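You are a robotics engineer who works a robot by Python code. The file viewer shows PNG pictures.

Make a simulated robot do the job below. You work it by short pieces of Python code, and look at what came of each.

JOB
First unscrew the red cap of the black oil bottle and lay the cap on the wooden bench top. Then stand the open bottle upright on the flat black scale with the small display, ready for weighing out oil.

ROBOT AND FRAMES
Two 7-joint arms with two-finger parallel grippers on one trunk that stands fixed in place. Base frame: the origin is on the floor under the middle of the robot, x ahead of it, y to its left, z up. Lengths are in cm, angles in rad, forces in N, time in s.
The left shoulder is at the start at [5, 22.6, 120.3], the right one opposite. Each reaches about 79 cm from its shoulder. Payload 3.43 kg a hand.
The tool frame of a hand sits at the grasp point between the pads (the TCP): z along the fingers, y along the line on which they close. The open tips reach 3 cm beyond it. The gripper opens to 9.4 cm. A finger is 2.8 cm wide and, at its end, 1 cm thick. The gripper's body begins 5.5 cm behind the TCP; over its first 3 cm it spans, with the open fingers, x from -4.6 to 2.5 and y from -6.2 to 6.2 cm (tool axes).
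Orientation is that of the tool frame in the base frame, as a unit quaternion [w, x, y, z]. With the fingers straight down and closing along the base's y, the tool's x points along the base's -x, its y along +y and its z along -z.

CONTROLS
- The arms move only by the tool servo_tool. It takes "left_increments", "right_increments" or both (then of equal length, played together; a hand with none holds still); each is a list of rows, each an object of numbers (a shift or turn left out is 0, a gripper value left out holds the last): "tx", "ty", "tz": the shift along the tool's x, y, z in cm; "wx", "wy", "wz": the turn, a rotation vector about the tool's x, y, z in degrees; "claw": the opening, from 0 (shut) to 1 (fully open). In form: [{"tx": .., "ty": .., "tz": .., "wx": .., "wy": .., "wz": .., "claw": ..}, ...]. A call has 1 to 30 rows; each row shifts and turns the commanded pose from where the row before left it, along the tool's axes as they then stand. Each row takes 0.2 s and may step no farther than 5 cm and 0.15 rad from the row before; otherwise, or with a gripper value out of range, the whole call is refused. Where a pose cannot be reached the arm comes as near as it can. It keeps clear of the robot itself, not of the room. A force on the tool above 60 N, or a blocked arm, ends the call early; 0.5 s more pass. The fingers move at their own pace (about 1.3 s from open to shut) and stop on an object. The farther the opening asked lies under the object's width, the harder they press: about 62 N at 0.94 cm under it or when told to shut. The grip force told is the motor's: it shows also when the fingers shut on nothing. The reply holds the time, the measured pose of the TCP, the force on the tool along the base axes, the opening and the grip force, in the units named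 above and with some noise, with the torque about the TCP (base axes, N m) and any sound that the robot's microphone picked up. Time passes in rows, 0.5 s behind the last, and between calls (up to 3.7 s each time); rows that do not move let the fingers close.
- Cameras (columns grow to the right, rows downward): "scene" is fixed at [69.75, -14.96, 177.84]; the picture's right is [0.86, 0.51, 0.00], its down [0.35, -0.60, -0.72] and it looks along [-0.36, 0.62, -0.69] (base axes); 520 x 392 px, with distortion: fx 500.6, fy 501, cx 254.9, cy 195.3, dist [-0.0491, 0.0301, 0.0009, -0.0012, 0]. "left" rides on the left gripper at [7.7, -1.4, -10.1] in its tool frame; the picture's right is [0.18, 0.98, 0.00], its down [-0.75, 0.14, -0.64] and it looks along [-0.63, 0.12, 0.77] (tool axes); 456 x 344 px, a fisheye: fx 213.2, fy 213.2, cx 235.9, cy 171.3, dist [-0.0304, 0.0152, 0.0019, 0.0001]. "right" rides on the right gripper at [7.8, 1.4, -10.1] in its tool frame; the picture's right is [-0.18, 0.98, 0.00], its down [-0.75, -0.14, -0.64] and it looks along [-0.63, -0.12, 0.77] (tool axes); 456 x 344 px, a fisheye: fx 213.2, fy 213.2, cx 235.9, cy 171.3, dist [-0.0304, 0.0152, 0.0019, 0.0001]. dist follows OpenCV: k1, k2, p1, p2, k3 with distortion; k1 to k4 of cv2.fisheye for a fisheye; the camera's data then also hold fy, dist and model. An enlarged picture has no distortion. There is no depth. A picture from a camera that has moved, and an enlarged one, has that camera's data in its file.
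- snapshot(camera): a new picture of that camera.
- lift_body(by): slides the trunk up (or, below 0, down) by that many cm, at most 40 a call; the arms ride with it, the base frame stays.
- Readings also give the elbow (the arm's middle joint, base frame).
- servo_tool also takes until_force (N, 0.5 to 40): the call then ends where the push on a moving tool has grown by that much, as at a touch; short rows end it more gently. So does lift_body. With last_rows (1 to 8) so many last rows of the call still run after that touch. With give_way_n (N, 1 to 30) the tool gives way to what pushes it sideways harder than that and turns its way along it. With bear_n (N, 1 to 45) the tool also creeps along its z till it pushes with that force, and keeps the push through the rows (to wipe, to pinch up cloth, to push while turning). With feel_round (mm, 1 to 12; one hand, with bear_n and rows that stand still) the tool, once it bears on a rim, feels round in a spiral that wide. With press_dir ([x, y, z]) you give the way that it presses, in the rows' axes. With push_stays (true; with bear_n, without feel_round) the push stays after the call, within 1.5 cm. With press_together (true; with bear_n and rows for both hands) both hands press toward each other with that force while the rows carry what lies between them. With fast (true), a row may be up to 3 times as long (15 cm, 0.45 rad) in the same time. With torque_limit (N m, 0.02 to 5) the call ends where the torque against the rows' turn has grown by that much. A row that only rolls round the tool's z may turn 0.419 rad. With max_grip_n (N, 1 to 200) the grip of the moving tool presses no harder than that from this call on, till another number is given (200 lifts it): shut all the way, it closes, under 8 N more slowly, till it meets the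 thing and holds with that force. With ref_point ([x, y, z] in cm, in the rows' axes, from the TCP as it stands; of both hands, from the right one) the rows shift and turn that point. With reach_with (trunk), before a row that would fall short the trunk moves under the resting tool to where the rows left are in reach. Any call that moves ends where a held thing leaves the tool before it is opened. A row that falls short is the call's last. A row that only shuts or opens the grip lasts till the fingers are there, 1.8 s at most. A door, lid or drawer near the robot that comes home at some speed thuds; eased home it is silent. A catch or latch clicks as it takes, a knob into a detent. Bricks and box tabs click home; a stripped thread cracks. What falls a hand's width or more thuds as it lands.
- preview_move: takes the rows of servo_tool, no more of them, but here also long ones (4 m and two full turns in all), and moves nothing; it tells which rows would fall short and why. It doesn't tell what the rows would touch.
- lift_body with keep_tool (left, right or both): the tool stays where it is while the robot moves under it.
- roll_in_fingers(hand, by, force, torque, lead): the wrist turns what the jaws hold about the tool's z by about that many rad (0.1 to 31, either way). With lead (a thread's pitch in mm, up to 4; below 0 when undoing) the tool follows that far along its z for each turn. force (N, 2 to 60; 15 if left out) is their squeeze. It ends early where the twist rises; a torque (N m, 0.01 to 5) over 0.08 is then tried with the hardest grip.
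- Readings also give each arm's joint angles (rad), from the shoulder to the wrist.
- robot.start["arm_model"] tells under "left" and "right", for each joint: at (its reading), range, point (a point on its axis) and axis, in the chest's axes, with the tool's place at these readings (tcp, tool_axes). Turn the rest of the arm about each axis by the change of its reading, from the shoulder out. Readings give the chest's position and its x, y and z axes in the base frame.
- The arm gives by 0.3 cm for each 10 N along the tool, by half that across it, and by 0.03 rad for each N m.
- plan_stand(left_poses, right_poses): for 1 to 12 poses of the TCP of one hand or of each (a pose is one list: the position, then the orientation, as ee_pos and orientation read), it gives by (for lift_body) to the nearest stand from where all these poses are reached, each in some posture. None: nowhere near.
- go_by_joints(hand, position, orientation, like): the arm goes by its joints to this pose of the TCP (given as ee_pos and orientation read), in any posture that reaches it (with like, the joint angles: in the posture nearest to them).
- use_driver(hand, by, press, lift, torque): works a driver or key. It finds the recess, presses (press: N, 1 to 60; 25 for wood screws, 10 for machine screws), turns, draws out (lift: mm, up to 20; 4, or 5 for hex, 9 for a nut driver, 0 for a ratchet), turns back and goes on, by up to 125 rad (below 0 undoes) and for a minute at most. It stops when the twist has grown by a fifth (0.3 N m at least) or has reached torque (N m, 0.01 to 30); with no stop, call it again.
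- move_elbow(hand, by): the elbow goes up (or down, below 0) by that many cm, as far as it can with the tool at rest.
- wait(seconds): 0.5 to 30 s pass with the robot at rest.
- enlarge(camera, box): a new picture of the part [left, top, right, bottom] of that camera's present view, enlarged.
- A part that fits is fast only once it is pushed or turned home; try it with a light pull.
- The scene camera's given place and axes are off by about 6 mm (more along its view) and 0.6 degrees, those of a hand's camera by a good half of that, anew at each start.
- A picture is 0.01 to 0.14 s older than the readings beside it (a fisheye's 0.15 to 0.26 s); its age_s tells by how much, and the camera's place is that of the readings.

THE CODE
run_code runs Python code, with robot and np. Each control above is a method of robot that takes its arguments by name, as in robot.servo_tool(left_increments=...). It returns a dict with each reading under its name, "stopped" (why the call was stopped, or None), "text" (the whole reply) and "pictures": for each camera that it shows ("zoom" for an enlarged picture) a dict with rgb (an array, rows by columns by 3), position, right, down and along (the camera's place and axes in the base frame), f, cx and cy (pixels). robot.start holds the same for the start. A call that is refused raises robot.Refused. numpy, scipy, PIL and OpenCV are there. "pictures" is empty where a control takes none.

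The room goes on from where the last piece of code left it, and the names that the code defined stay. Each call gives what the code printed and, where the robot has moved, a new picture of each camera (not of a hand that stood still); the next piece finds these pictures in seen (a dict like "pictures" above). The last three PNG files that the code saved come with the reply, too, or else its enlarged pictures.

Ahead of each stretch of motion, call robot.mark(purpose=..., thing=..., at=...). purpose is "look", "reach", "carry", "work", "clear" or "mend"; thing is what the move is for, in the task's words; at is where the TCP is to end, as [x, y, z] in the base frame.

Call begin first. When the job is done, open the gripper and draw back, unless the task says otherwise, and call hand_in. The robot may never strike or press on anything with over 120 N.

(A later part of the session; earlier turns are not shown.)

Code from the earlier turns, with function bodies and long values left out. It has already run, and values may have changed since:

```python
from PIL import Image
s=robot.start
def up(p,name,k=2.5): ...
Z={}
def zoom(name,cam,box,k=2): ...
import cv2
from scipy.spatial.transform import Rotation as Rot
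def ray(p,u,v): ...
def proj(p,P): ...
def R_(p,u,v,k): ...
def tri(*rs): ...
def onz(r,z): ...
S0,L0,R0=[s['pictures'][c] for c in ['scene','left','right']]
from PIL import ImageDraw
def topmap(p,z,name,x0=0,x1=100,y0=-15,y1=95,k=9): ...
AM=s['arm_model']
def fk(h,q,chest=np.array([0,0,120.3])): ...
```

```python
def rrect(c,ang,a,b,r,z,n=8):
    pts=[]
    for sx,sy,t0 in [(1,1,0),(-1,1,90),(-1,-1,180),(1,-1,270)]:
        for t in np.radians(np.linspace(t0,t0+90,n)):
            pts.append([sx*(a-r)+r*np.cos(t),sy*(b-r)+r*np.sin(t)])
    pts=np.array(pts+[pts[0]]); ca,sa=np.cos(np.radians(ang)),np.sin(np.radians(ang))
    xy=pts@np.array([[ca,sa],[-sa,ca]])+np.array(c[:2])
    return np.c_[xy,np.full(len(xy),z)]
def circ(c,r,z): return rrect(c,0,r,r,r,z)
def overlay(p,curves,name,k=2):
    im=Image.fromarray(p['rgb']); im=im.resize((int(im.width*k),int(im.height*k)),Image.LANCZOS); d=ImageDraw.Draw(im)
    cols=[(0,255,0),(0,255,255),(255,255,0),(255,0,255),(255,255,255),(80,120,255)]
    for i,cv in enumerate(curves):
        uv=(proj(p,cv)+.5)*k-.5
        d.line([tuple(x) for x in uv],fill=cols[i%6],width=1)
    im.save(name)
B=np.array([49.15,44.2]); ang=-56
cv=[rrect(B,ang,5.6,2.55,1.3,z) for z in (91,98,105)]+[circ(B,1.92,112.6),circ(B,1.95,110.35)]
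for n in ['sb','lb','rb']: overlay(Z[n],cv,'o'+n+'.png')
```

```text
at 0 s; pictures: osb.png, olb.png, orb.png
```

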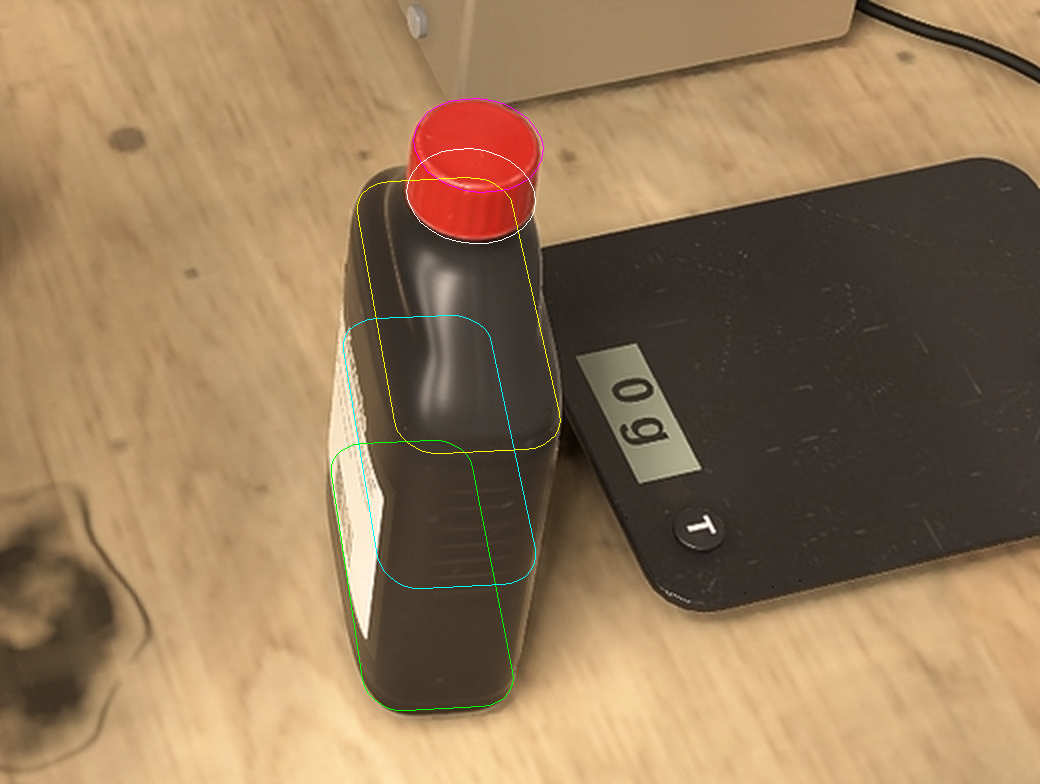

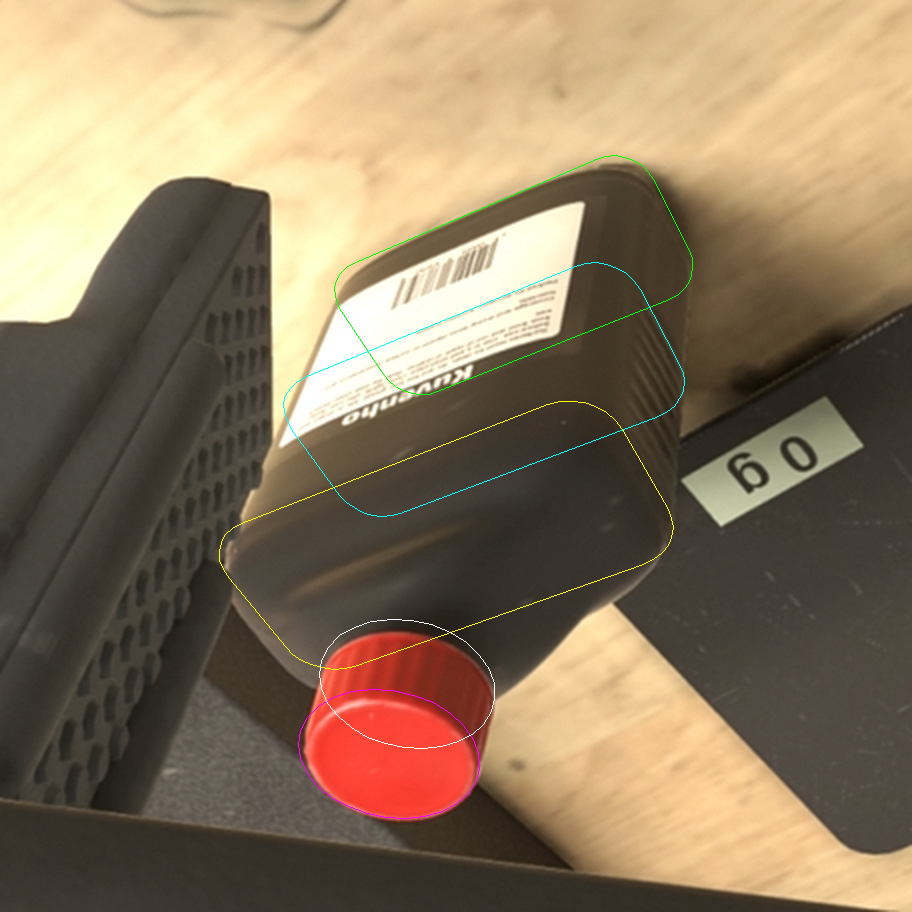

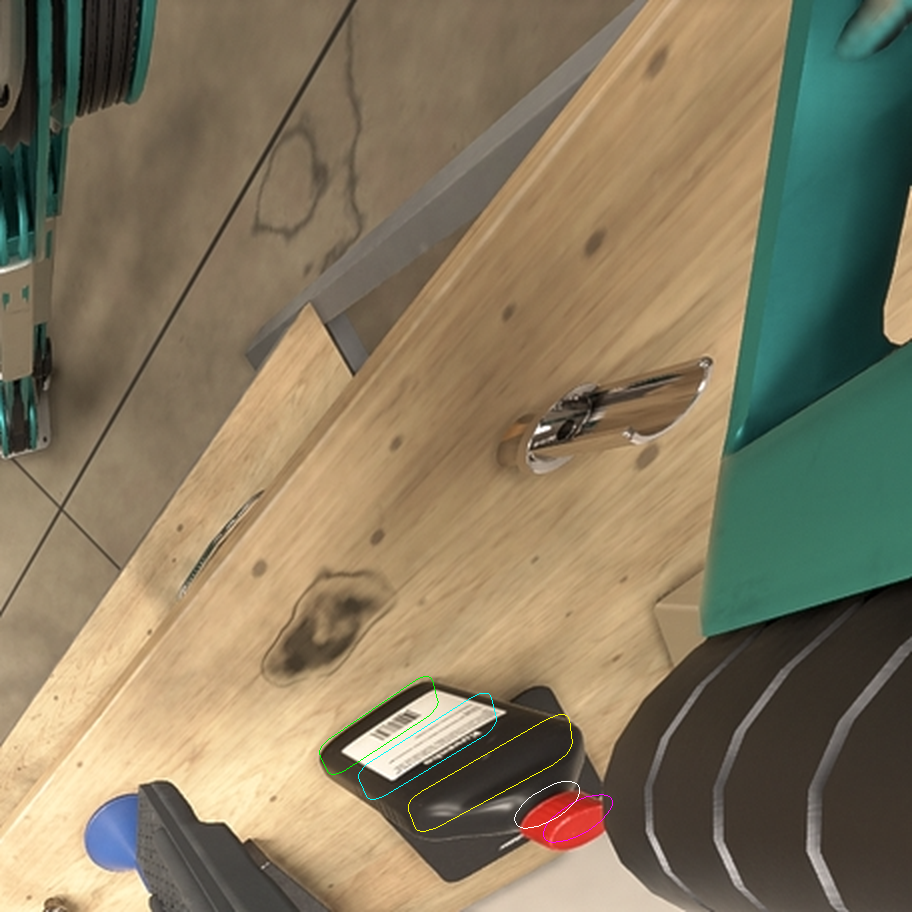

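```python
from scipy.interpolate import CubicSpline, PchipInterpolator
from scipy.spatial.transform import Slerp
from scipy.optimize import least_squares
def Rhp(head,pitch):
    h,p=np.radians([head,pitch])
    z=np.array([np.cos(h)*np.cos(p),np.sin(h)*np.cos(p),-np.sin(p)])
    y=np.array([-np.sin(h),np.cos(h),0.]); x=np.cross(y,z)
    return np.stack([x,y,z],1)
def q2R(q): return Rot.from_quat([q[1],q[2],q[3],q[0]]).as_matrix()
def R2q(R): q=Rot.from_matrix(R).as_quat(); return [float(q[3]),float(q[0]),float(q[1]),float(q[2])]
def pose(r,h): return np.array(r[h+'_ee_pos'],float),q2R(r[h+'_orientation'])
def to_rows(p0,R0_,poses,claw=None):
    rows=[];p,R=p0,R0_
    for i,(pn,Rn) in enumerate(poses):
        t=R.T@(pn-p); w=np.degrees(Rot.from_matrix(R.T@Rn).as_rotvec())
        row=dict(zip(['tx','ty','tz','wx','wy','wz'],map(float,np.r_[t,w])))
        if claw is not None: row['claw']=float(claw if np.isscalar(claw) else claw[i])
        rows.append(row);p,R=pn,Rn
    return rows
def ease(n,a=0.25):
    t=(np.arange(n)+.5)/n; v=np.minimum(1,np.minimum(t,1-t)/a); return np.cumsum(v)/v.sum()
def bez(P,u):
    P=[np.array(x,float) for x in P]
    while len(P)>1: P=[a*(1-u)+b*u for a,b in zip(P[:-1],P[1:])]
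    return P[0]
def path(P,Ra,Rb,n,r0=0,r1=1):
    sl=Slerp([0,1],Rot.from_matrix([Ra,Rb]))
    return [(bez(P,u),sl(float(np.clip((u-r0)/(r1-r0),0,1))).as_matrix()) for u in ease(n)]
def ik(h,p,R,q0,chest=np.array([0,0,120.3]),w=0.3,elb=None):
    rg=np.array(AM[h]['range']); q0=np.clip(q0,rg[:,0]+1e-3,rg[:,1]-1e-3)
    def f(q):
        a,b,pts=fk(h,q,chest)
        e=[a-p,30*Rot.from_matrix(R.T@b).as_rotvec(),w*(q-q0)]
        if elb is not None: e.append(0.05*(pts[3]-elb))
        return np.concatenate(e)
    r=least_squares(f,q0,bounds=(rg[:,0],rg[:,1])); return r.x,np.linalg.norm(r.fun[:6])
def follow(h,q,poses,every=3,chest=np.array([0,0,120.3])):
    q=np.array(q)
    for i,(p,R) in enumerate(poses):
        q,e=ik(h,p,R,q,chest)
        if i%every==0 or i==len(poses)-1:
            pts=fk(h,q,chest)[2]; print(i,p,'q',q,'e%.2f'%e,'elb',pts[3],'wr',pts[5])
    return q
print(onz(R_(S0,725,237,2.5),108.1),onz(R_(L0,1060,236,2.5),108.1),onz(R_(S0,992,368,2.5),108.1))
B=np.array([49.2,44.2]); HEAD=-56; PIT=41; S_0=3.1; H0=101.5
def tcp_for(b,head,dz=0):
    h=np.radians(head); return np.array([b[0]-S_0*np.cos(h),b[1]-S_0*np.sin(h),H0+dz])
Rg=Rhp(HEAD,PIT); Pg=tcp_for(B,HEAD)
Ppre=Pg-7*Rg[:,2]+np.array([0,0,2.5])
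print(Pg,Ppre)
pl,Rl=pose(s,'left')
ps=path([pl,Ppre+np.array([-3,3,9]),Ppre],Rl,Rg,14)
q=follow('left',s['left_joint angles'],ps)
ps2=path([Ppre,Pg],Rg,Rg,6); q=follow('left',q,ps2)
W=np.array([40,21.]); Pw=tcp_for(W,-56,2); 
ps3=path([Pg,Pw],Rg,Rhp(-56,PIT),10); q=follow('left',q,ps3)
r=robot.preview_move(left_increments=to_rows(pl,Rl,ps+ps2+ps3)); print(r['text']); print(r.keys())
pr,Rr=pose(s,'right')
for tgt in [[40,21,113.7],[42,22,113.7],[44,20,113.7],[45,18,94],[46,19,94],[49,15,94]]:
    pp=path([pr,tgt],Rr,Rr,14)
    follow('right',s['right_joint angles'],pp,99)
    print(tgt,robot.preview_move(right_increments=to_rows(pr,Rr,pp))['text'])
```

```text
[ 22.03  83.51 108.1 ] [ 23.74  82.52 108.1 ] [ 52.54  76.82 108.1 ]
[ 47.47  46.77 101.5 ] [ 44.51  51.15 108.59]
0 [ 32.24  49.49 126.69] q [ 2.01 -0.06  1.2   1.53  1.12  1.96  1.49] e0.00 elb [ 32.21  22.57 133.95] wr [ 32.    49.6  145.69]
3 [ 35.8   51.07 122.91] q [2.02 0.   1.34 1.5  1.29 1.91 1.38] e0.00 elb [ 32.15  24.63 133.92] wr [ 32.76  53.08 141.56]
6 [ 39.88  52.2  117.68] q [2.01 0.12 1.54 1.44 1.47 1.88 1.16] e0.00 elb [ 32.01  28.19 133.18] wr [ 33.78  57.55 134.86]
9 [ 42.91  52.08 112.5 ] q [1.97 0.26 1.75 1.33 1.6  1.9  0.92] e0.00 elb [ 31.78  32.15 131.16] wr [ 35.12  61.16 127.26]
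12 [ 44.43  51.23 108.84] q [1.9  0.35 1.89 1.23 1.66 1.94 0.74] e0.00 elb [ 31.56  34.81 128.74] wr [ 36.4   62.95 121.45]
13 [ 44.51  51.15 108.59] q [1.9  0.36 1.9  1.22 1.67 1.94 0.73] e0.00 elb [ 31.55  34.97 128.55] wr [ 36.5   63.04 121.06]
0 [ 44.72  50.84 108.09] q [1.89 0.35 1.91 1.23 1.67 1.94 0.73] e0.00 elb [ 31.72  34.74 128.34] wr [ 36.71  62.72 120.55]
3 [ 46.62  48.02 103.53] q [1.81 0.29 1.99 1.27 1.73 1.85 0.7 ] e0.00 elb [ 33.02  32.86 126.27] wr [ 38.61  59.91 115.99]
5 [ 47.47  46.77 101.5 ] q [1.77 0.26 2.03 1.28 1.76 1.81 0.69] e0.00 elb [ 33.48  32.11 125.28] wr [ 39.45  58.66 113.97]
0 [ 47.22  46.16 101.55] q [1.78 0.24 2.03 1.32 1.76 1.81 0.68] e0.00 elb [ 33.63  31.5  125.53] wr [ 39.21  58.05 114.02]
3 [ 44.08  38.22 102.24] q [ 1.86 -0.01  2.05  1.73  1.76  1.82  0.52] e0.00 elb [ 34.37  23.97 128.21] wr [ 36.06  50.11 114.7 ]
6 [ 40.45  29.06 103.03] q [ 1.95 -0.29  2.11  2.09  1.82  1.8   0.44] e0.00 elb [ 32.85  15.53 130.39] wr [ 32.43  40.95 115.49]
9 [ 38.27  23.57 103.5 ] q [ 2.11 -0.4   2.28  2.28  1.83  1.68  0.4 ] e0.00 elb [ 30.14  12.08 133.91] wr [ 30.25  35.46 115.97]
every row is in reach
dict_keys(['stopped', 'text', 'every row is in reach', 'pictures'])
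0 [ 34.49   3.84 130.62] q [ 2.27  0.09 -1.45  1.35  2.23 -1.86  1.4 ] e0.00 elb [ 28.21 -23.29 139.99] wr [ 34.49   3.84 149.62]
13 [ 40.   21.  113.7] q [ 1.91 -0.4  -1.57  0.91  1.9  -1.63  1.33] e1.68 elb [ 30.62  -8.85 129.41] wr [ 39.41  19.11 132.54]
[40, 21, 113.7] right hand would fall short: row 9, 10, 11, 12, 13 (row 9: the arm would meet the other arm; short by 1.5 cm and 0.0 rad; no clear posture reaches the last pose from here; it does with the tool turned by [0.262, 0.0, 0.0] rad about the base axes; with reach_with the robot looks for a place from which the rows are in reach)
0 [ 34.51   3.86 130.62] q [ 2.27  0.09 -1.45  1.34  2.23 -1.86  1.4 ] e0.00 elb [ 28.22 -23.27 139.99] wr [ 34.52   3.86 149.62]
13 [ 42.   22.  113.7] q [ 1.9  -0.4  -1.57  0.87  1.88 -1.61  1.28] e3.02 elb [ 30.76  -8.85 128.99] wr [ 40.79  18.66 132.38]
[42, 22, 113.7] right hand would fall short: row 9, 10, 11, 12, 13, 14 (row 9: the arm would meet the other arm; short by 2.4 cm and 0.0 rad; no clear posture reaches the last pose from here; it does with the tool turned by [0.262, 0.0, 0.0] rad about the base axes; with reach_with the robot looks for a place from which the rows are in reach)
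0 [ 34.54   3.83 130.62] q [ 2.27  0.09 -1.45  1.34  2.23 -1.86  1.4 ] e0.00 elb [ 28.22 -23.29 139.98] wr [ 34.54   3.83 149.62]
13 [ 44.   20.  113.7] q [ 1.88 -0.4  -1.57  0.79  1.86 -1.65  1.21] e2.10 elb [ 30.9   -8.85 128.58] wr [ 42.98  17.75 132.45]
[44, 20, 113.7] right hand would fall short: row 10, 11, 12, 13, 14 (row 10: the arm would meet the other arm; short by 0.6 cm and 0.0 rad; no clear posture reaches the last pose from here; it does with the tool turned by [0.262, 0.0, 0.0] rad about the base axes; with reach_with the robot looks for a place from which the rows are in reach)
0 [ 34.55   3.8  130.35] q [ 2.26  0.09 -1.45  1.35  2.23 -1.86  1.4 ] e0.00 elb [ 28.3  -23.39 139.88] wr [ 34.56   3.8  149.35]
13 [45. 18. 94.] q [ 1.39 -0.4  -1.57  0.77  1.41 -1.49  1.18] e0.48 elb [ 31.75  -8.85 115.44] wr [ 44.75  17.49 113.03]
[45, 18, 94] right hand would fall short: row 14 (row 14: joint 2 at its end (1 is at the shoulder); short by 0.5 cm and 0.0 rad; the last pose is in reach with the trunk moved by -5.0 cm; with reach_with the robot looks for a place from which the rows are in reach)
0 [ 34.57   3.82 130.35] q [ 2.26  0.09 -1.45  1.35  2.23 -1.86  1.4 ] e0.00 elb [ 28.3  -23.38 139.88] wr [ 34.57   3.82 149.35]
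13 [46. 19. 94.] q [ 1.39 -0.4  -1.57  0.76  1.41 -1.47  1.16] e1.61 elb [ 31.76  -8.85 115.5 ] wr [ 45.14  17.3  113.1 ]
[46, 19, 94] right hand would fall short: row 12, 13, 14 (row 12: joint 2 at its end (1 is at the shoulder); short by 0.9 cm and 0.0 rad; no clear posture reaches the last pose from here; it does with the tool turned by [0.262, 0.0, 0.0] rad about the base axes; with reach_with the robot looks for a place from which the rows are in reach)
0 [ 34.61   3.76 130.35] q [ 2.26  0.09 -1.45  1.35  2.23 -1.86  1.4 ] e0.00 elb [ 28.31 -23.42 139.87] wr [ 34.61   3.76 149.35]
13 [49. 15. 94.] q [ 1.45 -0.4  -1.69  0.61  1.57 -1.44  1.02] e0.08 elb [ 31.97  -8.86 116.86] wr [ 48.95  14.92 113.01]
[49, 15, 94] every row is in reach
at 0 s; pictures: scene
```

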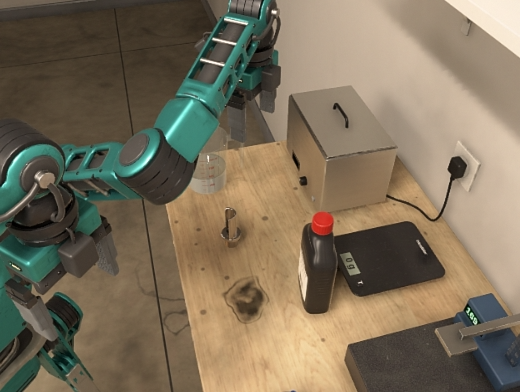

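```python
o,d=R_(S0,1165,85,2.5); t=(148-o[0]-o[1])/(d[0]+d[1]); print('bracket',o+t*d)
def ik_elb(h,p,R,q0,elb):
    q=np.array(q0)
    for _ in range(25): q,e=ik(h,p,R,q,elb=np.array(elb))
    q,e=ik(h,p,R,q); return q,e
def handpts():
    P=[]
    def box(x,y,z): 
        for a in x:
            for b in y:
                for c in z: P.append([a,b,c])
    box([-1.4,1.4],[-5.8,5.8],[3]); box([-1.6,1.6],[-7,7],[-5]); box([-4.6,3.2],[-6.5,6.5],[-6,-12]); box([6,12],[-4,1],[-8,-14]); box([-5,5],[-5,5],[-16,-22])
    return np.array(P,float)
HP=handpts()
def boxdist(P):
    u=np.array([-.7071,.7071]); v=np.array([.7071,.7071]); d=P[:,:2]-np.array([40.7,65.0])
    a=d@u;b=d@v
    return np.sqrt(np.maximum(0,np.maximum(-a,a-25))**2+np.maximum(0,np.maximum(-b,b-17))**2+np.maximum(0,P[:,2]-108.4)**2).min()
q0=np.array(s['left_joint angles'])
for elb in ([18,45,133],[12,51,127]):
    q1,e=ik_elb('left',Ppre,Rg,[1.9,.36,1.9,1.22,1.67,1.94,.73],elb)
    print('target',q1,e)
    for u in np.linspace(0,1,7):
        a,b,pts=fk('left',q0+(q1-q0)*u); print('  ',a,b[:,2],'elb',pts[3],'wr',pts[5],'box %.1f'%boxdist(a+HP@b.T))
    q=follow('left',q1,ps2,9)
    W=np.array([42,12.]); Pw=tcp_for(W,-60,3)
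    ps3=path([Pg,Pw],Rg,Rhp(-60,PIT),16); q=follow('left',q,ps3,4)
    ps4=path([Pw,tcp_for([60.3,60],30,4)],Rhp(-60,PIT),Rhp(30,PIT),20); q=follow('left',q,ps4,4)
print(boxdist(Pg+HP@Rg.T))
```

```text
bracket [ 58.38  89.62 131.3 ]
target [2.47 0.75 2.57 1.22 0.72 1.34 0.97] 2.644025429483344e-06
   [ 32.01  49.33 127.  ] [ 0. -0. -1.] elb [ 32.2   22.44 133.97] wr [ 31.97  49.34 146.  ] box 19.8
   [ 30.99  52.96 121.89] [-0.01 -0.14 -0.99] elb [ 31.05  26.7  135.5 ] wr [ 31.11  55.71 140.69] box 14.2
   [ 31.05  54.87 116.63] [ 0.02 -0.28 -0.96] elb [ 29.36  30.78 136.61] wr [ 30.68  60.17 134.88] box 9.8
   [ 32.52  55.22 111.95] [ 0.08 -0.4  -0.91] elb [ 27.25  34.61 137.23] wr [ 31.05  62.74 129.33] box 7.8
   [ 35.47  54.34 108.59] [ 0.17 -0.49 -0.85] elb [ 24.84  38.13 137.35] wr [ 32.33  63.73 124.81] box 4.2
   [ 39.67  52.77 107.29] [ 0.28 -0.57 -0.77] elb [ 22.25  41.32 136.96] wr [ 34.31  63.62 121.94] box 3.0
   [ 44.51  51.15 108.59] [ 0.42 -0.63 -0.66] elb [ 19.58  44.14 136.07] wr [ 36.5   63.04 121.06] box 2.6
0 [ 44.72  50.84 108.09] q [2.45 0.74 2.57 1.23 0.74 1.34 0.95] e0.00 elb [ 20.03  43.93 135.94] wr [ 36.71  62.72 120.55]
5 [ 47.47  46.77 101.5 ] q [2.18 0.59 2.57 1.28 1.07 1.31 0.77] e0.00 elb [ 26.16  40.44 132.94] wr [ 39.45  58.66 113.97]
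0 [ 47.39  46.44 101.53] q [2.19 0.59 2.56 1.3  1.07 1.3  0.76] e0.00 elb [ 26.15  40.28 133.17] wr [ 39.39  58.33 114.  ]
4 [ 45.71  38.75 102.25] q [2.31 0.43 2.57 1.64 1.16 1.18 0.64] e0.00 elb [ 26.13  36.2  137.46] wr [ 37.9   50.78 114.72]
8 [ 43.37  28.05 103.25] q [2.35 0.08 2.57 1.99 1.47 1.21 0.47] e0.00 elb [ 27.75  26.05 140.23] wr [ 35.85  40.26 115.72]
12 [ 41.11  17.69 104.22] q [ 2.32 -0.4   2.57  2.22  1.81  1.43  0.49] e0.27 elb [ 26.97  11.69 138.36] wr [ 33.9   30.37 116.64]
15 [ 40.45  14.68 104.5 ] q [ 2.31 -0.4   2.57  2.23  1.8   1.47  0.48] e2.97 elb [ 27.03  11.69 138.29] wr [ 33.72  30.38 116.5 ]
0 [ 40.56  14.98 104.51] q [ 2.32 -0.4   2.57  2.23  1.81  1.46  0.49] e2.77 elb [ 27.    11.69 138.33] wr [ 33.68  30.38 116.54]
4 [ 43.31  21.98 104.67] q [ 2.32 -0.35  2.52  2.23  1.93  1.34  0.6 ] e0.00 elb [ 27.21  13.12 138.86] wr [ 33.17  32.12 117.13]
8 [ 47.89  33.65 104.93] q [ 2.25 -0.18  2.39  2.08  2.03  1.19  0.81] e0.00 elb [ 29.3   18.57 138.2 ] wr [ 34.5   38.79 117.4 ]
12 [ 52.47  45.32 105.2 ] q [ 2.17 -0.04  2.31  1.82  2.11  0.92  1.11] e0.00 elb [ 30.88  22.97 136.34] wr [ 38.15  44.57 117.67]
16 [ 56.59  55.82 105.44] q [2.06 0.11 2.28 1.46 2.01 0.59 1.54] e0.00 elb [ 32.12  27.44 133.25] wr [ 43.55  49.86 117.91]
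19 [ 57.62  58.45 105.5 ] q [2.02 0.16 2.28 1.33 1.9  0.5  1.73] e0.00 elb [ 32.39  28.79 132.05] wr [ 45.2   51.28 117.97]
target [2.47 0.75 2.57 1.22 0.72 1.34 0.97] 2.151137403543704e-05
   [ 32.01  49.33 127.  ] [ 0. -0. -1.] elb [ 32.2   22.44 133.97] wr [ 31.97  49.34 146.  ] box 19.8
   [ 30.99  52.96 121.88] [-0.01 -0.14 -0.99] elb [ 31.05  26.7  135.5 ] wr [ 31.11  55.71 140.68] box 14.2
   [ 31.05  54.87 116.63] [ 0.02 -0.28 -0.96] elb [ 29.36  30.78 136.61] wr [ 30.68  60.17 134.87] box 9.8
   [ 32.52  55.22 111.94] [ 0.08 -0.4  -0.91] elb [ 27.25  34.61 137.23] wr [ 31.05  62.74 129.33] box 7.8
   [ 35.47  54.34 108.59] [ 0.17 -0.49 -0.85] elb [ 24.84  38.14 137.35] wr [ 32.33  63.73 124.81] box 4.2
   [ 39.67  52.77 107.29] [ 0.28 -0.57 -0.77] elb [ 22.25  41.32 136.96] wr [ 34.31  63.62 121.94] box 3.0
   [ 44.51  51.15 108.59] [ 0.42 -0.63 -0.66] elb [ 19.58  44.15 136.07] wr [ 36.5   63.04 121.06] box 2.6
0 [ 44.72  50.84 108.09] q [2.45 0.74 2.57 1.23 0.74 1.34 0.95] e0.00 elb [ 20.03  43.93 135.94] wr [ 36.71  62.72 120.55]
5 [ 47.47  46.77 101.5 ] q [2.18 0.59 2.57 1.28 1.07 1.31 0.77] e0.00 elb [ 26.16  40.44 132.94] wr [ 39.45  58.66 113.97]
0 [ 47.39  46.44 101.53] q [2.19 0.59 2.56 1.3  1.07 1.3  0.76] e0.00 elb [ 26.15  40.28 133.17] wr [ 39.39  58.33 114.  ]
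4 [ 45.71  38.75 102.25] q [2.31 0.43 2.57 1.64 1.16 1.18 0.64] e0.00 elb [ 26.13  36.2  137.46] wr [ 37.9   50.78 114.72]
8 [ 43.37  28.05 103.25] q [2.35 0.08 2.57 1.99 1.47 1.21 0.47] e0.00 elb [ 27.75  26.05 140.23] wr [ 35.85  40.26 115.72]
12 [ 41.11  17.69 104.22] q [ 2.32 -0.4   2.57  2.22  1.81  1.43  0.49] e0.27 elb [ 26.97  11.69 138.36] wr [ 33.9   30.37 116.64]
15 [ 40.45  14.68 104.5 ] q [ 2.31 -0.4   2.57  2.23  1.8   1.47  0.48] e2.97 elb [ 27.03  11.69 138.29] wr [ 33.72  30.38 116.5 ]
0 [ 40.56  14.98 104.51] q [ 2.32 -0.4   2.57  2.23  1.81  1.46  0.49] e2.77 elb [ 27.    11.69 138.33] wr [ 33.68  30.38 116.54]
4 [ 43.31  21.98 104.67] q [ 2.32 -0.35  2.52  2.23  1.93  1.34  0.6 ] e0.00 elb [ 27.21  13.12 138.86] wr [ 33.17  32.12 117.13]
8 [ 47.89  33.65 104.93] q [ 2.25 -0.18  2.39  2.08  2.03  1.19  0.81] e0.00 elb [ 29.3   18.57 138.2 ] wr [ 34.5   38.79 117.4 ]
12 [ 52.47  45.32 105.2 ] q [ 2.17 -0.04  2.31  1.82  2.11  0.92  1.11] e0.00 elb [ 30.88  22.97 136.34] wr [ 38.15  44.57 117.67]
16 [ 56.59  55.82 105.44] q [2.06 0.11 2.28 1.46 2.01 0.59 1.54] e0.00 elb [ 32.12  27.44 133.25] wr [ 43.55  49.86 117.91]
19 [ 57.62  58.45 105.5 ] q [2.02 0.16 2.28 1.33 1.9  0.5  1.73] e0.00 elb [ 32.39  28.79 132.05] wr [ 45.2   51.28 117.97]
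3.565741802058241
at 0 s; pictures: none, as the robot has not moved
```

```python
rng=np.random.default_rng(0); rg=np.array(AM['left']['range'])
sol=[]
for i in range(120):
    q=rng.uniform(rg[:,0],rg[:,1])
    for _ in range(3): q,e=ik('left',Ppre,Rg,q)
    if e<0.05 and not any(np.abs(q-x).max()<0.25 for x in sol): sol.append(q)
sol.sort(key=lambda q:(q[5]>0,q[2]))
for q in sol: print(q,'elb',fk('left',q)[2][3],'dq %.2f'%np.abs(q-q0).max())
```

```text
[ 2.17  1.49 -2.21  1.22  2.46 -1.33 -1.38] elb [  8.89  52.73 121.53] dq 3.40
[ 1.86  1.51 -1.86  1.22  2.42 -1.35 -1.36] elb [  8.88  52.75 120.86] dq 3.31
[ 1.39  1.51 -1.35  1.22  2.37 -1.37 -1.34] elb [  8.9   52.75 120.04] dq 3.33
[ 1.04  1.5  -0.96  1.22  2.33 -1.39 -1.32] elb [  8.94  52.73 119.32] dq 3.35
[-0.85  2.57 -0.8   1.22 -2.07 -1.53 -2.33] elb [ 24.51  40.31 135.5 ] dq 3.82
[-0.68  2.4  -0.59  1.22 -2.4  -1.35 -2.19] elb [ 19.88  43.91 136.11] dq 3.68
[ 0.55  1.42 -0.35  1.22  2.19 -1.46 -1.26] elb [  9.28  52.52 116.94] dq 3.42
[-0.5   2.17 -0.35  1.22 -2.84 -1.22 -1.95] elb [ 14.67  48.   133.95] dq 3.95
[ 0.44  1.31 -0.05  1.22  2.02 -1.56 -1.2 ] elb [ 10.2   51.86 113.85] dq 3.52
[-0.44  1.75  0.23  1.22  2.66 -1.26 -1.49] elb [  9.29  52.36 124.82] dq 3.22
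[ 0.5   1.05  0.26  1.22  1.65 -1.82 -1.13] elb [ 13.75  49.19 108.43] dq 3.78
[ 0.61  0.88  0.44  1.22  1.38 -2.01 -1.14] elb [ 17.26  46.51 106.05] dq 3.97
[-0.72  1.67  0.65  1.22  2.51 -1.31 -1.41] elb [  8.94  52.68 122.34] dq 3.27
[-1.15  1.64  1.14  1.22  2.43 -1.34 -1.37] elb [  8.88  52.75 121.11] dq 3.30
[ 1.83  0.34  1.83  1.22 -1.38 -2.01 -2.4 ] elb [ 32.17  34.51 127.07] dq 3.97
[ 2.07  0.43  2.09  1.22 -1.72 -1.76 -2.41] elb [ 29.12  36.79 132.25] dq 3.90
[ 2.47  0.75  2.57  1.22 -2.43 -1.34 -2.18] elb [ 19.58  44.15 136.07] dq 3.67
[ 2.16  1.5  -2.2   1.22 -0.68  1.33  1.76] elb [  8.89  52.73 121.51] dq 3.39
[ 1.93  1.5  -1.94  1.22 -0.71  1.34  1.77] elb [  8.88  52.75 121.  ] dq 3.13
[ 1.64  1.51 -1.62  1.22 -0.75  1.36  1.79] elb [  8.89  52.76 120.47] dq 2.81
[ 1.39  1.51 -1.35  1.22 -0.77  1.37  1.8 ] elb [  8.9   52.75 120.04] dq 2.54
[ 1.04  1.5  -0.96  1.22 -0.81  1.39  1.82] elb [  8.94  52.73 119.32] dq 2.15
[-0.85  2.57 -0.8   1.22  1.07  1.53  0.82] elb [ 24.52  40.31 135.5 ] dq 2.86
[-0.47  2.11 -0.29  1.22  0.19  1.21  1.26] elb [ 13.59  48.86 133.  ] dq 2.48
[-0.39  1.94 -0.09  1.22 -0.15  1.2   1.46] elb [ 10.93  51.   129.41] dq 2.40
[ 0.47  1.12  0.18  1.22 -1.39  1.74  2.  ] elb [ 12.54  50.11 109.77] dq 2.50
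[-0.44  1.75  0.23  1.22 -0.48  1.26  1.65] elb [  9.29  52.36 124.84] dq 2.45
[ 0.61  0.88  0.44  1.22 -1.76  2.01  2.  ] elb [ 17.27  46.5  106.05] dq 2.87
[-0.82  1.66  0.76  1.22 -0.66  1.32  1.75] elb [  8.91  52.71 121.98] dq 2.83
[1.83 0.34 1.83 1.22 1.76 2.01 0.74] elb [ 32.17  34.51 127.07] dq 0.76
[2.18 0.5  2.22 1.22 1.25 1.64 0.77] elb [ 26.99  38.41 134.16] dq 1.03
at 0 s; pictures: none, as the robot has not moved
```

```python
def cyl(P,c,r,top): return np.sqrt(np.maximum(0,np.linalg.norm(P[:,:2]-np.array(c),axis=1)-r)**2+np.maximum(0,P[:,2]-top)**2).min()
def botdist(P,B=B,head=-56):
    h=np.radians(head); d=P[:,:2]-B; a=np.abs(d@[np.cos(h),np.sin(h)]); b=np.abs(d@[-np.sin(h),np.cos(h)])
    return min(np.sqrt(np.maximum(0,a-5.6)**2+np.maximum(0,b-2.8)**2+np.maximum(0,P[:,2]-107)**2).min(),cyl(P,B,2,112.7))
def simj(h,qa,qb,n=11):
    for u in np.linspace(0,1,n):
        a,b,pts=fk(h,qa+(qb-qa)*u); P=a+HP@b.T
        print('  ',a,b[:,2],'elb',pts[3],'wr',pts[5],'box %.1f jug %.1f met %.1f bot %.1f'%(boxdist(P),cyl(P,[10,62],8,109),cyl(P,[27.5,46.7],2.2,102),botdist(P)))
for qi in ([1.39,1.51,-1.35,1.22,-0.77,1.37,1.8],[-0.44,1.75,0.23,1.22,-0.48,1.26,1.65],[0.55,1.42,-0.35,1.22,-0.95,1.46,1.88]):
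    q1,e=ik('left',Ppre,Rg,qi); print('target',q1,e)
    simj('left',q0,q1)
    q=follow('left',q1,ps2,9)
    W=np.array([42,12.]); Pw=tcp_for(W,-60,3)
    ps3=path([Pg,Pw],Rg,Rhp(-60,PIT),16); q=follow('left',q,ps3,4)
    ps4=path([Pw,tcp_for([60.3,60],30,4)],Rhp(-60,PIT),Rhp(30,PIT),20); q=follow('left',q,ps4,6)
```

```text
5] elb [ 13.44  51.81 120.23] wr [ 40.83  57.36 129.57] box 11.4 jug 23.3 met 17.7 bot 7.6
   [ 44.51  51.15 108.59] [ 0.42 -0.63 -0.66] elb [  8.9   52.75 120.04] wr [ 36.5   63.04 121.06] box 2.6 jug 13.0 met 11.3 bot 3.1
0 [ 44.72  50.84 108.09] q [ 1.38  1.5  -1.36  1.23 -0.77  1.35  1.8 ] e0.00 elb [  8.99  52.74 119.97] wr [ 36.71  62.72 120.55]
5 [ 47.47  46.77 101.5 ] q [ 1.27  1.43 -1.43  1.28 -0.71  1.13  1.74] e0.00 elb [ 11.06  52.36 118.71] wr [ 39.45  58.66 113.97]
0 [ 47.39  46.44 101.53] q [ 1.27  1.43 -1.43  1.3  -0.72  1.12  1.75] e0.00 elb [ 10.92  52.39 118.75] wr [ 39.39  58.33 114.  ]
4 [ 45.71  38.75 102.25] q [ 1.28  1.51 -1.44  1.64 -0.82  0.94  1.96] e0.00 elb [  8.88  52.74 119.4 ] wr [ 37.91  50.78 114.72]
8 [ 43.37  28.05 103.25] q [ 1.3   1.49 -1.44  1.99 -1.08  0.75  2.35] e0.00 elb [  9.37  52.68 119.36] wr [ 35.85  40.26 115.72]
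12 [ 41.11  17.69 104.22] q [ 1.35  1.33 -1.47  2.23 -1.5   0.67  2.9 ] e0.00 elb [ 13.87  51.63 118.54] wr [ 33.86  30.07 116.69]
15 [ 40.45  14.68 104.5 ] q [ 0.51  0.99 -0.46  2.27 -1.78  1.13  3.  ] e0.01 elb [ 15.05  47.5  106.01] wr [ 33.29  27.11 116.96]
0 [ 40.56  14.98 104.51] q [ 0.49  0.98 -0.44  2.27 -1.79  1.14  3.  ] e0.00 elb [ 14.87  47.38 105.68] wr [ 33.27  27.32 116.97]
6 [ 45.6   27.81 104.8 ] q [ 0.22  0.72  0.14  2.17 -2.05  1.45  3.  ] e0.00 elb [11.92 42.77 98.61] wr [ 33.58  35.63 117.27]
12 [ 52.47  45.32 105.2 ] q [ 0.43  0.52  0.36  1.82 -2.57  1.54  3.  ] e0.00 elb [17.58 38.34 97.5 ] wr [ 38.15  44.57 117.67]
18 [ 57.5   58.16 105.49] q [ 0.72  0.56  0.41  1.31 -2.86  1.33  3.  ] e3.17 elb [ 23.06  39.29 102.39] wr [ 43.72  53.75 117.64]
19 [ 57.62  58.45 105.5 ] q [ 0.72  0.56  0.41  1.3  -2.86  1.32  3.  ] e3.34 elb [ 23.14  39.43 102.6 ] wr [ 43.84  54.06 117.63]
target [-0.44  1.75  0.23  1.22 -0.48  1.26  1.65] 6.798380506095824e-05
   [ 32.01  49.33 127.  ] [ 0. -0. -1.] elb [ 32.2   22.44 133.97] wr [ 31.97  49.34 146.  ] box 19.8 jug 20.3 met 22.1 bot 17.8
   [ 24.82  54.9  123.14] [-0.41  0.04 -0.91] elb [ 34.22  27.86 127.04] wr [ 32.61  54.05 140.45] box 19.3 jug 13.0 met 17.1 bot 20.2
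   [ 17.34  58.05 123.72] [-0.77  0.01 -0.64] elb [ 33.56  33.09 119.97] wr [ 31.95  57.85 135.87] box 22.1 jug 10.2 met 19.4 bot 22.9
   [ 12.29  58.81 128.16] [-0.97 -0.1  -0.23] elb [ 30.45  37.98 113.87] wr [ 30.67  60.76 132.56] box 19.4 jug 13.5 met 22.8 bot 23.8
   [ 11.61  57.56 134.4 ] [-0.94 -0.28  0.21] elb [ 25.51  42.37 109.62] wr [ 29.44  62.83 130.45] box 16.5 jug 15.5 met 25.4 bot 24.1
   [ 15.8   55.01 139.67] [-0.68 -0.48  0.55] elb [ 19.67  46.12 107.77] wr [ 28.76  64.16 129.22] box 16.8 jug 15.9 met 25.7 bot 23.6
   [ 23.66  52.04 141.4 ] [-0.28 -0.67  0.68] elb [ 14.    49.13 108.46] wr [ 28.93  64.86 128.41] box 16.2 jug 16.1 met 23.8 bot 20.0
   [ 32.77  49.56 138.2 ] [ 0.15 -0.81  0.56] elb [  9.53  51.3  111.34] wr [ 29.97  65.03 127.53] box 14.8 jug 15.9 met 20.9 bot 16.1
   [ 40.38  48.35 130.36] [ 0.45 -0.86  0.22] elb [  7.05  52.59 115.69] wr [ 31.75  64.75 126.19] box 9.4 jug 14.7 met 17.3 bot 12.2
   [ 44.49  48.86 119.64] [ 0.55 -0.8  -0.23] elb [  6.98  52.94 120.54] wr [ 34.03  64.09 124.09] box 4.5 jug 14.6 met 13.2 bot 6.9
   [ 44.51  51.15 108.59] [ 0.42 -0.63 -0.66] elb [  9.29  52.36 124.82] wr [ 36.5   63.04 121.06] box 2.6 jug 13.0 met 11.3 bot 3.1
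0 [ 44.72  50.84 108.09] q [-0.47  1.76  0.24  1.23 -0.46  1.24  1.64] e0.00 elb [  9.47  52.33 124.86] wr [ 36.71  62.72 120.55]
5 [ 47.47  46.77 101.5 ] q [-0.83  1.86  0.35  1.28 -0.25  1.01  1.49] e0.00 elb [ 13.14  51.5  125.14] wr [ 39.45  58.66 113.97]
0 [ 47.39  46.44 101.53] q [-0.82  1.85  0.34  1.3  -0.26  1.    1.5 ] e0.00 elb [ 12.97  51.54 125.15] wr [ 39.39  58.33 114.  ]
4 [ 45.71  38.75 102.25] q [-0.55  1.8   0.18  1.64 -0.45  0.8   1.72] e0.00 elb [ 10.5   52.06 125.47] wr [ 37.91  50.78 114.72]
8 [ 43.37  28.05 103.25] q [-0.48  1.92  0.12  1.99 -0.5   0.49  1.92] e0.00 elb [ 11.77  50.97 128.89] wr [ 35.85  40.26 115.72]
12 [ 41.11  17.69 104.22] q [-0.62  2.19  0.26  2.23 -0.43  0.15  2.06] e0.00 elb [ 16.97  47.06 133.85] wr [ 33.86  30.06 116.69]
15 [ 40.45  14.68 104.5 ] q [-0.65  2.28  0.32  2.27 -0.39  0.06  2.11] e0.00 elb [ 18.87  45.15 135.27] wr [ 33.28  27.1  116.97]
0 [ 40.56  14.98 104.51] q [-0.65  2.28  0.31  2.27 -0.39  0.06  2.11] e0.00 elb [ 18.72  45.23 135.3 ] wr [ 33.27  27.32 116.97]
6 [ 45.6   27.81 104.8 ] q [-0.41  2.23 -0.04  2.17 -0.3  -0.03  2.2 ] e0.00 elb [ 14.13  46.71 136.44] wr [ 33.58  35.62 117.27]
12 [ 52.47  45.32 105.2 ] q [-0.5   2.35 -0.19  1.82 -0.05 -0.12  2.42] e0.00 elb [ 16.74  44.44 137.92] wr [ 38.15  44.57 117.67]
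18 [ 57.5   58.16 105.49] q [-0.82  2.57 -0.3   1.35  0.33 -0.01  2.63] e0.05 elb [ 24.76  39.6  135.99] wr [ 44.98  51.15 117.94]
19 [ 57.62  58.45 105.5 ] q [-0.83  2.57 -0.3   1.34  0.46 -0.01  2.52] e0.14 elb [ 24.89  39.6  135.83] wr [ 45.1   51.36 117.89]
target [ 0.55  1.42 -0.35  1.22 -0.95  1.46  1.88] 6.56787466712818e-05
   [ 32.01  49.33 127.  ] [ 0. -0. -1.] elb [ 32.2   22.44 133.97] wr [ 31.97  49.34 146.  ] box 19.8 jug 20.3 met 22.1 bot 17.8
   [ 24.28  53.62 127.22] [-0.36  0.08 -0.93] elb [ 33.53  26.82 130.05] wr [ 31.06  52.15 144.91] box 23.2 jug 16.8 met 21.0 bot 23.4
   [ 17.49  54.96 130.46] [-0.69  0.05 -0.72] elb [ 33.69  31.07 125.9 ] wr [ 30.63  54.01 144.15] box 28.3 jug 17.1 met 24.3 bot 27.3
   [ 13.59  53.53 135.85] [-0.91 -0.08 -0.4 ] elb [ 32.69  35.11 121.89] wr [ 30.93  55.11 143.46] box 30.2 jug 21.1 met 29.7 bot 29.8
   [ 13.93  50.06 141.63] [-0.95 -0.3  -0.04] elb [ 30.63  38.87 118.32] wr [ 32.04  55.73 142.45] box 28.8 jug 25.5 met 32.8 bot 29.7
   [ 18.68  45.69 145.6 ] [-0.8  -0.55  0.25] elb [ 27.68  42.29 115.47] wr [ 33.79  56.14 140.75] box 27.6 jug 28.0 met 34.1 bot 25.9
   [ 26.71  41.81 145.77] [-0.48 -0.78  0.4 ] elb [ 24.08  45.31 113.57] wr [ 35.8   56.64 138.12] box 25.0 jug 28.1 met 31.5 bot 21.8
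   [ 35.78  39.74 141.12] [-0.09 -0.93  0.35] elb [ 20.13  47.88 112.75] wr [ 37.55  57.46 134.5 ] box 20.0 jug 26.8 met 27.0 bot 14.3
   [ 43.16  40.45 132.  ] [ 0.25 -0.96  0.1 ] elb [ 16.14  49.96 113.07] wr [ 38.51  58.78 130.11] box 15.4 jug 22.6 met 20.7 bot 7.9
   [ 46.49  44.35 120.22] [ 0.44 -0.86 -0.27] elb [ 12.43  51.51 114.51] wr [ 38.23  60.65 125.42] box 6.3 jug 18.7 met 14.5 bot 6.6
   [ 44.51  51.15 108.59] [ 0.42 -0.63 -0.66] elb [  9.28  52.52 116.94] wr [ 36.5   63.04 121.06] box 2.6 jug 13.0 met 11.3 bot 3.1
0 [ 44.72  50.84 108.09] q [ 0.54  1.42 -0.35  1.23 -0.95  1.44  1.88] e0.00 elb [  9.34  52.49 116.76] wr [ 36.71  62.72 120.55]
5 [ 47.47  46.77 101.5 ] q [ 0.5   1.3  -0.41  1.28 -1.02  1.28  1.88] e0.00 elb [ 10.83  51.64 113.44] wr [ 39.45  58.66 113.97]
0 [ 47.39  46.44 101.53] q [ 0.49  1.31 -0.4   1.3  -1.02  1.27  1.89] e0.00 elb [ 10.68  51.7  113.55] wr [ 39.39  58.33 114.  ]
4 [ 45.71  38.75 102.25] q [ 0.35  1.43 -0.41  1.64 -0.98  1.03  2.05] e0.00 elb [  8.52  52.51 116.08] wr [ 37.91  50.78 114.72]
8 [ 43.37  28.05 103.25] q [ 0.4   1.4  -0.46  1.99 -1.21  0.87  2.43] e0.00 elb [  8.98  52.37 115.54] wr [ 35.85  40.26 115.72]
12 [ 41.11  17.69 104.22] q [ 0.58  1.18 -0.58  2.23 -1.63  0.95  2.9 ] e0.00 elb [ 13.24  50.26 110.72] wr [ 33.86  30.06 116.69]
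15 [ 40.45  14.68 104.5 ] q [ 0.51  0.99 -0.46  2.27 -1.78  1.13  3.  ] e0.01 elb [ 15.05  47.48 105.99] wr [ 33.29  27.11 116.97]
0 [ 40.56  14.98 104.51] q [ 0.49  0.98 -0.44  2.27 -1.79  1.14  3.  ] e0.00 elb [ 14.87  47.38 105.68] wr [ 33.27  27.32 116.97]
6 [ 45.6   27.81 104.8 ] q [ 0.22  0.72  0.14  2.17 -2.05  1.45  3.  ] e0.00 elb [11.92 42.77 98.61] wr [ 33.58  35.63 117.27]
12 [ 52.47  45.32 105.2 ] q [ 0.43  0.52  0.36  1.82 -2.57  1.54  3.  ] e0.00 elb [17.58 38.34 97.5 ] wr [ 38.15  44.57 117.67]
18 [ 57.5   58.16 105.49] q [ 0.72  0.56  0.41  1.31 -2.86  1.33  3.  ] e3.17 elb [ 23.06  39.29 102.39] wr [ 43.72  53.75 117.64]
19 [ 57.62  58.45 105.5 ] q [ 0.72  0.56  0.41  1.3  -2.86  1.32  3.  ] e3.34 elb [ 23.14  39.43 102.6 ] wr [ 43.84  54.06 117.63]
at 0 s; pictures: none, as the robot has not moved
```

```python
def dev(h,qa,qb):
    A=fk(h,qa)[0];Bq=fk(h,qb)[0];m=0;zmin=999;L=0;prev=A;ez=999
    for u in np.linspace(0,1,31):
        a,_,pts=fk(h,qa+(qb-qa)*u);t=np.clip((a-A)@(Bq-A)/((Bq-A)@(Bq-A)),0,1)
        m=max(m,np.linalg.norm(a-A-t*(Bq-A)));zmin=min(zmin,a[2]);L+=np.linalg.norm(a-prev);prev=a;ez=min(ez,pts[3][2])
    return np.array([m,zmin,L,ez])
for tgt in (Ppre+[-1,1,7],Ppre+[-2,2,12]):
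  print(tgt)
  for qi in ([1.93,1.5,-1.94,1.22,-0.71,1.34,1.77],[1.39,1.51,-1.35,1.22,-0.77,1.37,1.8],[1.86,1.51,-1.86,1.22,2.42,-1.35,-1.36],[1.39,1.51,-1.35,1.22,2.37,-1.37,-1.34],[1.04,1.5,-.96,1.22,2.33,-1.39,-1.32],[0.55,1.42,-0.35,1.22,2.19,-1.46,-1.26]):
    q1,e=ik('left',tgt,Rg,qi); q1,e=ik('left',tgt,Rg,q1); print(' ',q1,'%.2f'%e,dev('left',q0,q1))
q1,e=ik('left',Ppre,Rg,[1.39,1.51,-1.35,1.22,2.37,-1.37,-1.34])
q=follow('left',q1,ps2,9); q=follow('left',q,ps3,8); q=follow('left',q,ps4,6)
```

```text
[ 43.51  52.15 115.59]
  [ 2.07  1.49 -1.85  1.17 -0.8   1.52  1.9 ] 0.00 [ 41.95 115.59 129.35 121.85]
  [ 1.53  1.49 -1.25  1.17 -0.87  1.55  1.93] 0.00 [ 35.11 115.59 114.46 120.77]
  [ 1.99  1.49 -1.76  1.17  2.33 -1.53 -1.23] 0.00 [ 54.25 115.59 165.58 121.7 ]
  [ 1.53  1.49 -1.25  1.17  2.27 -1.55 -1.21] 0.00 [ 47.49 115.59 148.89 120.77]
  [ 1.2   1.48 -0.87  1.17  2.22 -1.58 -1.19] 0.00 [ 42.62 115.59 135.88 119.29]
  [ 0.8   1.4  -0.33  1.17  2.08 -1.66 -1.14] 0.00 [ 37.03 115.59 118.42 115.13]
[ 42.51  53.15 120.59]
  [ 2.17  1.45 -1.8   1.09 -0.85  1.66  1.97] 0.00 [ 41.98 120.59 123.44 123.02]
  [ 1.67  1.45 -1.2   1.09 -0.95  1.71  2.  ] 0.00 [ 35.21 120.59 108.24 121.56]
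  [ 2.1   1.46 -1.72  1.08  2.28 -1.67 -1.17] 0.00 [ 55.73 120.59 162.12 122.82]
  [ 1.67  1.45 -1.2   1.08  2.2  -1.71 -1.14] 0.00 [ 49.18 120.59 145.69 121.56]
  [ 1.37  1.42 -0.83  1.08  2.12 -1.75 -1.11] 0.00 [ 44.67 120.59 133.59 120.45]
  [ 1.07  1.34 -0.36  1.08  1.97 -1.84 -1.06] 0.00 [ 39.84 120.59 119.03 117.56]
0 [ 44.72  50.84 108.09] q [ 1.38  1.5  -1.36  1.23  2.38 -1.35 -1.34] e0.00 elb [  8.99  52.74 119.97] wr [ 36.71  62.72 120.55]
5 [ 47.47  46.77 101.5 ] q [ 1.27  1.43 -1.43  1.28  2.43 -1.13 -1.4 ] e0.00 elb [ 11.06  52.36 118.71] wr [ 39.45  58.66 113.97]
0 [ 47.39  46.44 101.53] q [ 1.27  1.43 -1.43  1.3   2.43 -1.12 -1.39] e0.00 elb [ 10.92  52.39 118.75] wr [ 39.39  58.33 114.  ]
8 [ 43.37  28.05 103.25] q [ 1.3   1.49 -1.44  1.99  2.07 -0.75 -0.79] e0.00 elb [  9.37  52.68 119.36] wr [ 35.85  40.26 115.72]
15 [ 40.45  14.68 104.5 ] q [ 1.37  1.26 -1.47  2.27  1.51 -0.68 -0.06] e0.00 elb [ 15.94  50.9  118.22] wr [ 33.28  27.1  116.97]
0 [ 40.56  14.98 104.51] q [ 1.37  1.27 -1.47  2.27  1.5  -0.68 -0.06] e0.00 elb [ 15.74  50.97 118.26] wr [ 33.27  27.32 116.97]
6 [ 45.6   27.81 104.8 ] q [ 1.36  1.48 -1.46  2.17  1.36 -0.65  0.18] e0.00 elb [  9.63  52.64 119.54] wr [ 33.58  35.62 117.27]
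12 [ 52.47  45.32 105.2 ] q [ 1.38  1.47 -1.45  1.82  1.09 -0.74  0.61] e0.00 elb [  9.86  52.61 119.59] wr [ 38.15  44.57 117.67]
18 [ 57.5   58.16 105.49] q [ 1.41  1.28 -1.43  1.35  0.95 -0.87  0.8 ] e0.00 elb [ 15.55  51.08 118.83] wr [ 45.01  51.12 117.96]
19 [ 57.62  58.45 105.5 ] q [ 1.41  1.27 -1.43  1.33  0.95 -0.87  0.81] e0.00 elb [ 15.74  51.01 118.81] wr [ 45.2   51.28 117.97]
at 0 s; pictures: none, as the robot has not moved
```

```python
def Rdown(camdir):  # fingers down, camera side (tool x) pointing to camdir (deg, base)
    return Rhp(camdir-180,90)
def whole(W,head,dz,c0,sweep,show=True):
    Pw=tcp_for(W,head,dz); Rw=Rhp(head,PIT); capz=113.7+dz
    L=[(Ppre,Rg),(Pg,Rg),(Pg+[0,0,dz],Rg),(tcp_for([42,30],-56,dz),Rg),(Pw,Rw)]
    wait=np.array([W[0]+1,W[1]-9,max(capz+10,128)])
    Rr_=[(pr,Rr)]*3+[(wait,Rdown(c0))]*2
    Rr_+=[(np.array([W[0],W[1],capz+5]),Rdown(c0)),(np.array([W[0],W[1],capz]),Rdown(c0))]
    for a in np.arange(30,sweep+1,30): Rr_.append((np.array([W[0],W[1],capz]),Rdown(c0+a)))
    L+= [(Pw,Rw)]*(len(Rr_)-len(L))
    r=robot.preview_move(left_increments=to_rows(pl,Rl,L),right_increments=to_rows(pr,Rr,Rr_))
    print(W,head,dz,c0,sweep,'->',r['text'])
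for W,head,dz in [([46,14],-60,3),([46,14],-80,3),([46,14],-95,3),([48,12],-80,3),([48,12],-95,3),([44,15],-75,3),([48,12],-85,12)]:
    try: whole(W,head,dz,-170,300)
    except robot.Refused as e: print('ref',e)
print(ik('right',np.array([46,14,116.7]),Rdown(-170),s['right_joint angles']),ik('right',np.array([46,14,116.7]),Rdown(-100),s['right_joint angles']))
```

```text
[46, 14] -60 3 -170 300 -> left hand would fall short: row 5, 6, 7, 8, 9, 10, 11, 12, 13, 14, 15, 16, 17 (row 5: the arm would meet the robot's body; short by 3.1 cm and 0.017 rad; another posture of the arm reaches the last pose; with reach_with the robot looks for a place from which the rows are in reach)
right hand would fall short: row 6, 15, 16, 17 (row 6: the arm would meet the robot's body; short by 0.6 cm and 0.0 rad; another posture of the arm reaches the last pose; with reach_with the robot looks for a place from which the rows are in reach)
[46, 14] -80 3 -170 300 -> right hand would fall short: row 6, 7, 8, 15, 16, 17 (row 6: the arm would meet the robot's body; short by 1.1 cm and 0.0 rad; another posture of the arm reaches the last pose; with reach_with the robot looks for a place from which the rows are in reach)
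[46, 14] -95 3 -170 300 -> right hand would fall short: row 6, 7, 8, 9, 10, 15, 16, 17 (row 6: the arm would meet the other arm; short by 1.8 cm and 0.0 rad; another posture of the arm reaches the last pose; with reach_with the robot looks for a place from which the rows are in reach)
[48, 12] -80 3 -170 300 -> left hand would fall short: row 6, 11, 17 (row 6: the arm would meet the robot's body; short by 0.3 cm and 0.0 rad; another posture of the arm reaches the last pose; with reach_with the robot looks for a place from which the rows are in reach)
right hand would fall short: row 15, 16, 17 (row 15: joint 7 at its end (1 is at the shoulder); short by 0.1 cm and 0.297 rad; another posture of the arm reaches the last pose; with reach_with the robot looks for a place from which the rows are in reach)
[48, 12] -95 3 -170 300 -> right hand would fall short: row 7, 8, 15, 16, 17 (row 7: the arm would meet the other arm; short by 3.9 cm and 0.0 rad; another posture of the arm reaches the last pose; with reach_with the robot looks for a place from which the rows are in reach)
[44, 15] -75 3 -170 300 -> right hand would fall short: row 6, 7, 8, 15, 16, 17 (row 6: the arm would meet the other arm; short by 2.6 cm and 0.0 rad; another posture of the arm reaches the last pose; with reach_with the robot looks for a place from which the rows are in reach)
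[48, 12] -85 12 -170 300 -> right hand would fall short: row 4, 5, 6, 7, 8, 9, 10, 11, 12, 13, 14, 15, 16, 17 (row 4: joint 6 at its end (1 is at the shoulder); short by 2.5 cm and 0.035 rad; no clear posture reaches the last pose from here; it does with the tool turned by [0.175, -0.209, 0.0] rad about the base axes; with reach_with the robot looks for a place from which the rows are in reach)
(array([ 1.98, -0.33, -1.67,  0.76,  2.  , -1.7 ,  0.92]), np.float64(0.011561970889027317)) (array([ 1.95, -0.32, -1.6 ,  0.76,  1.93, -1.72, -0.29]), np.float64(0.01902836952452157))
at 0 s; pictures: scene
```

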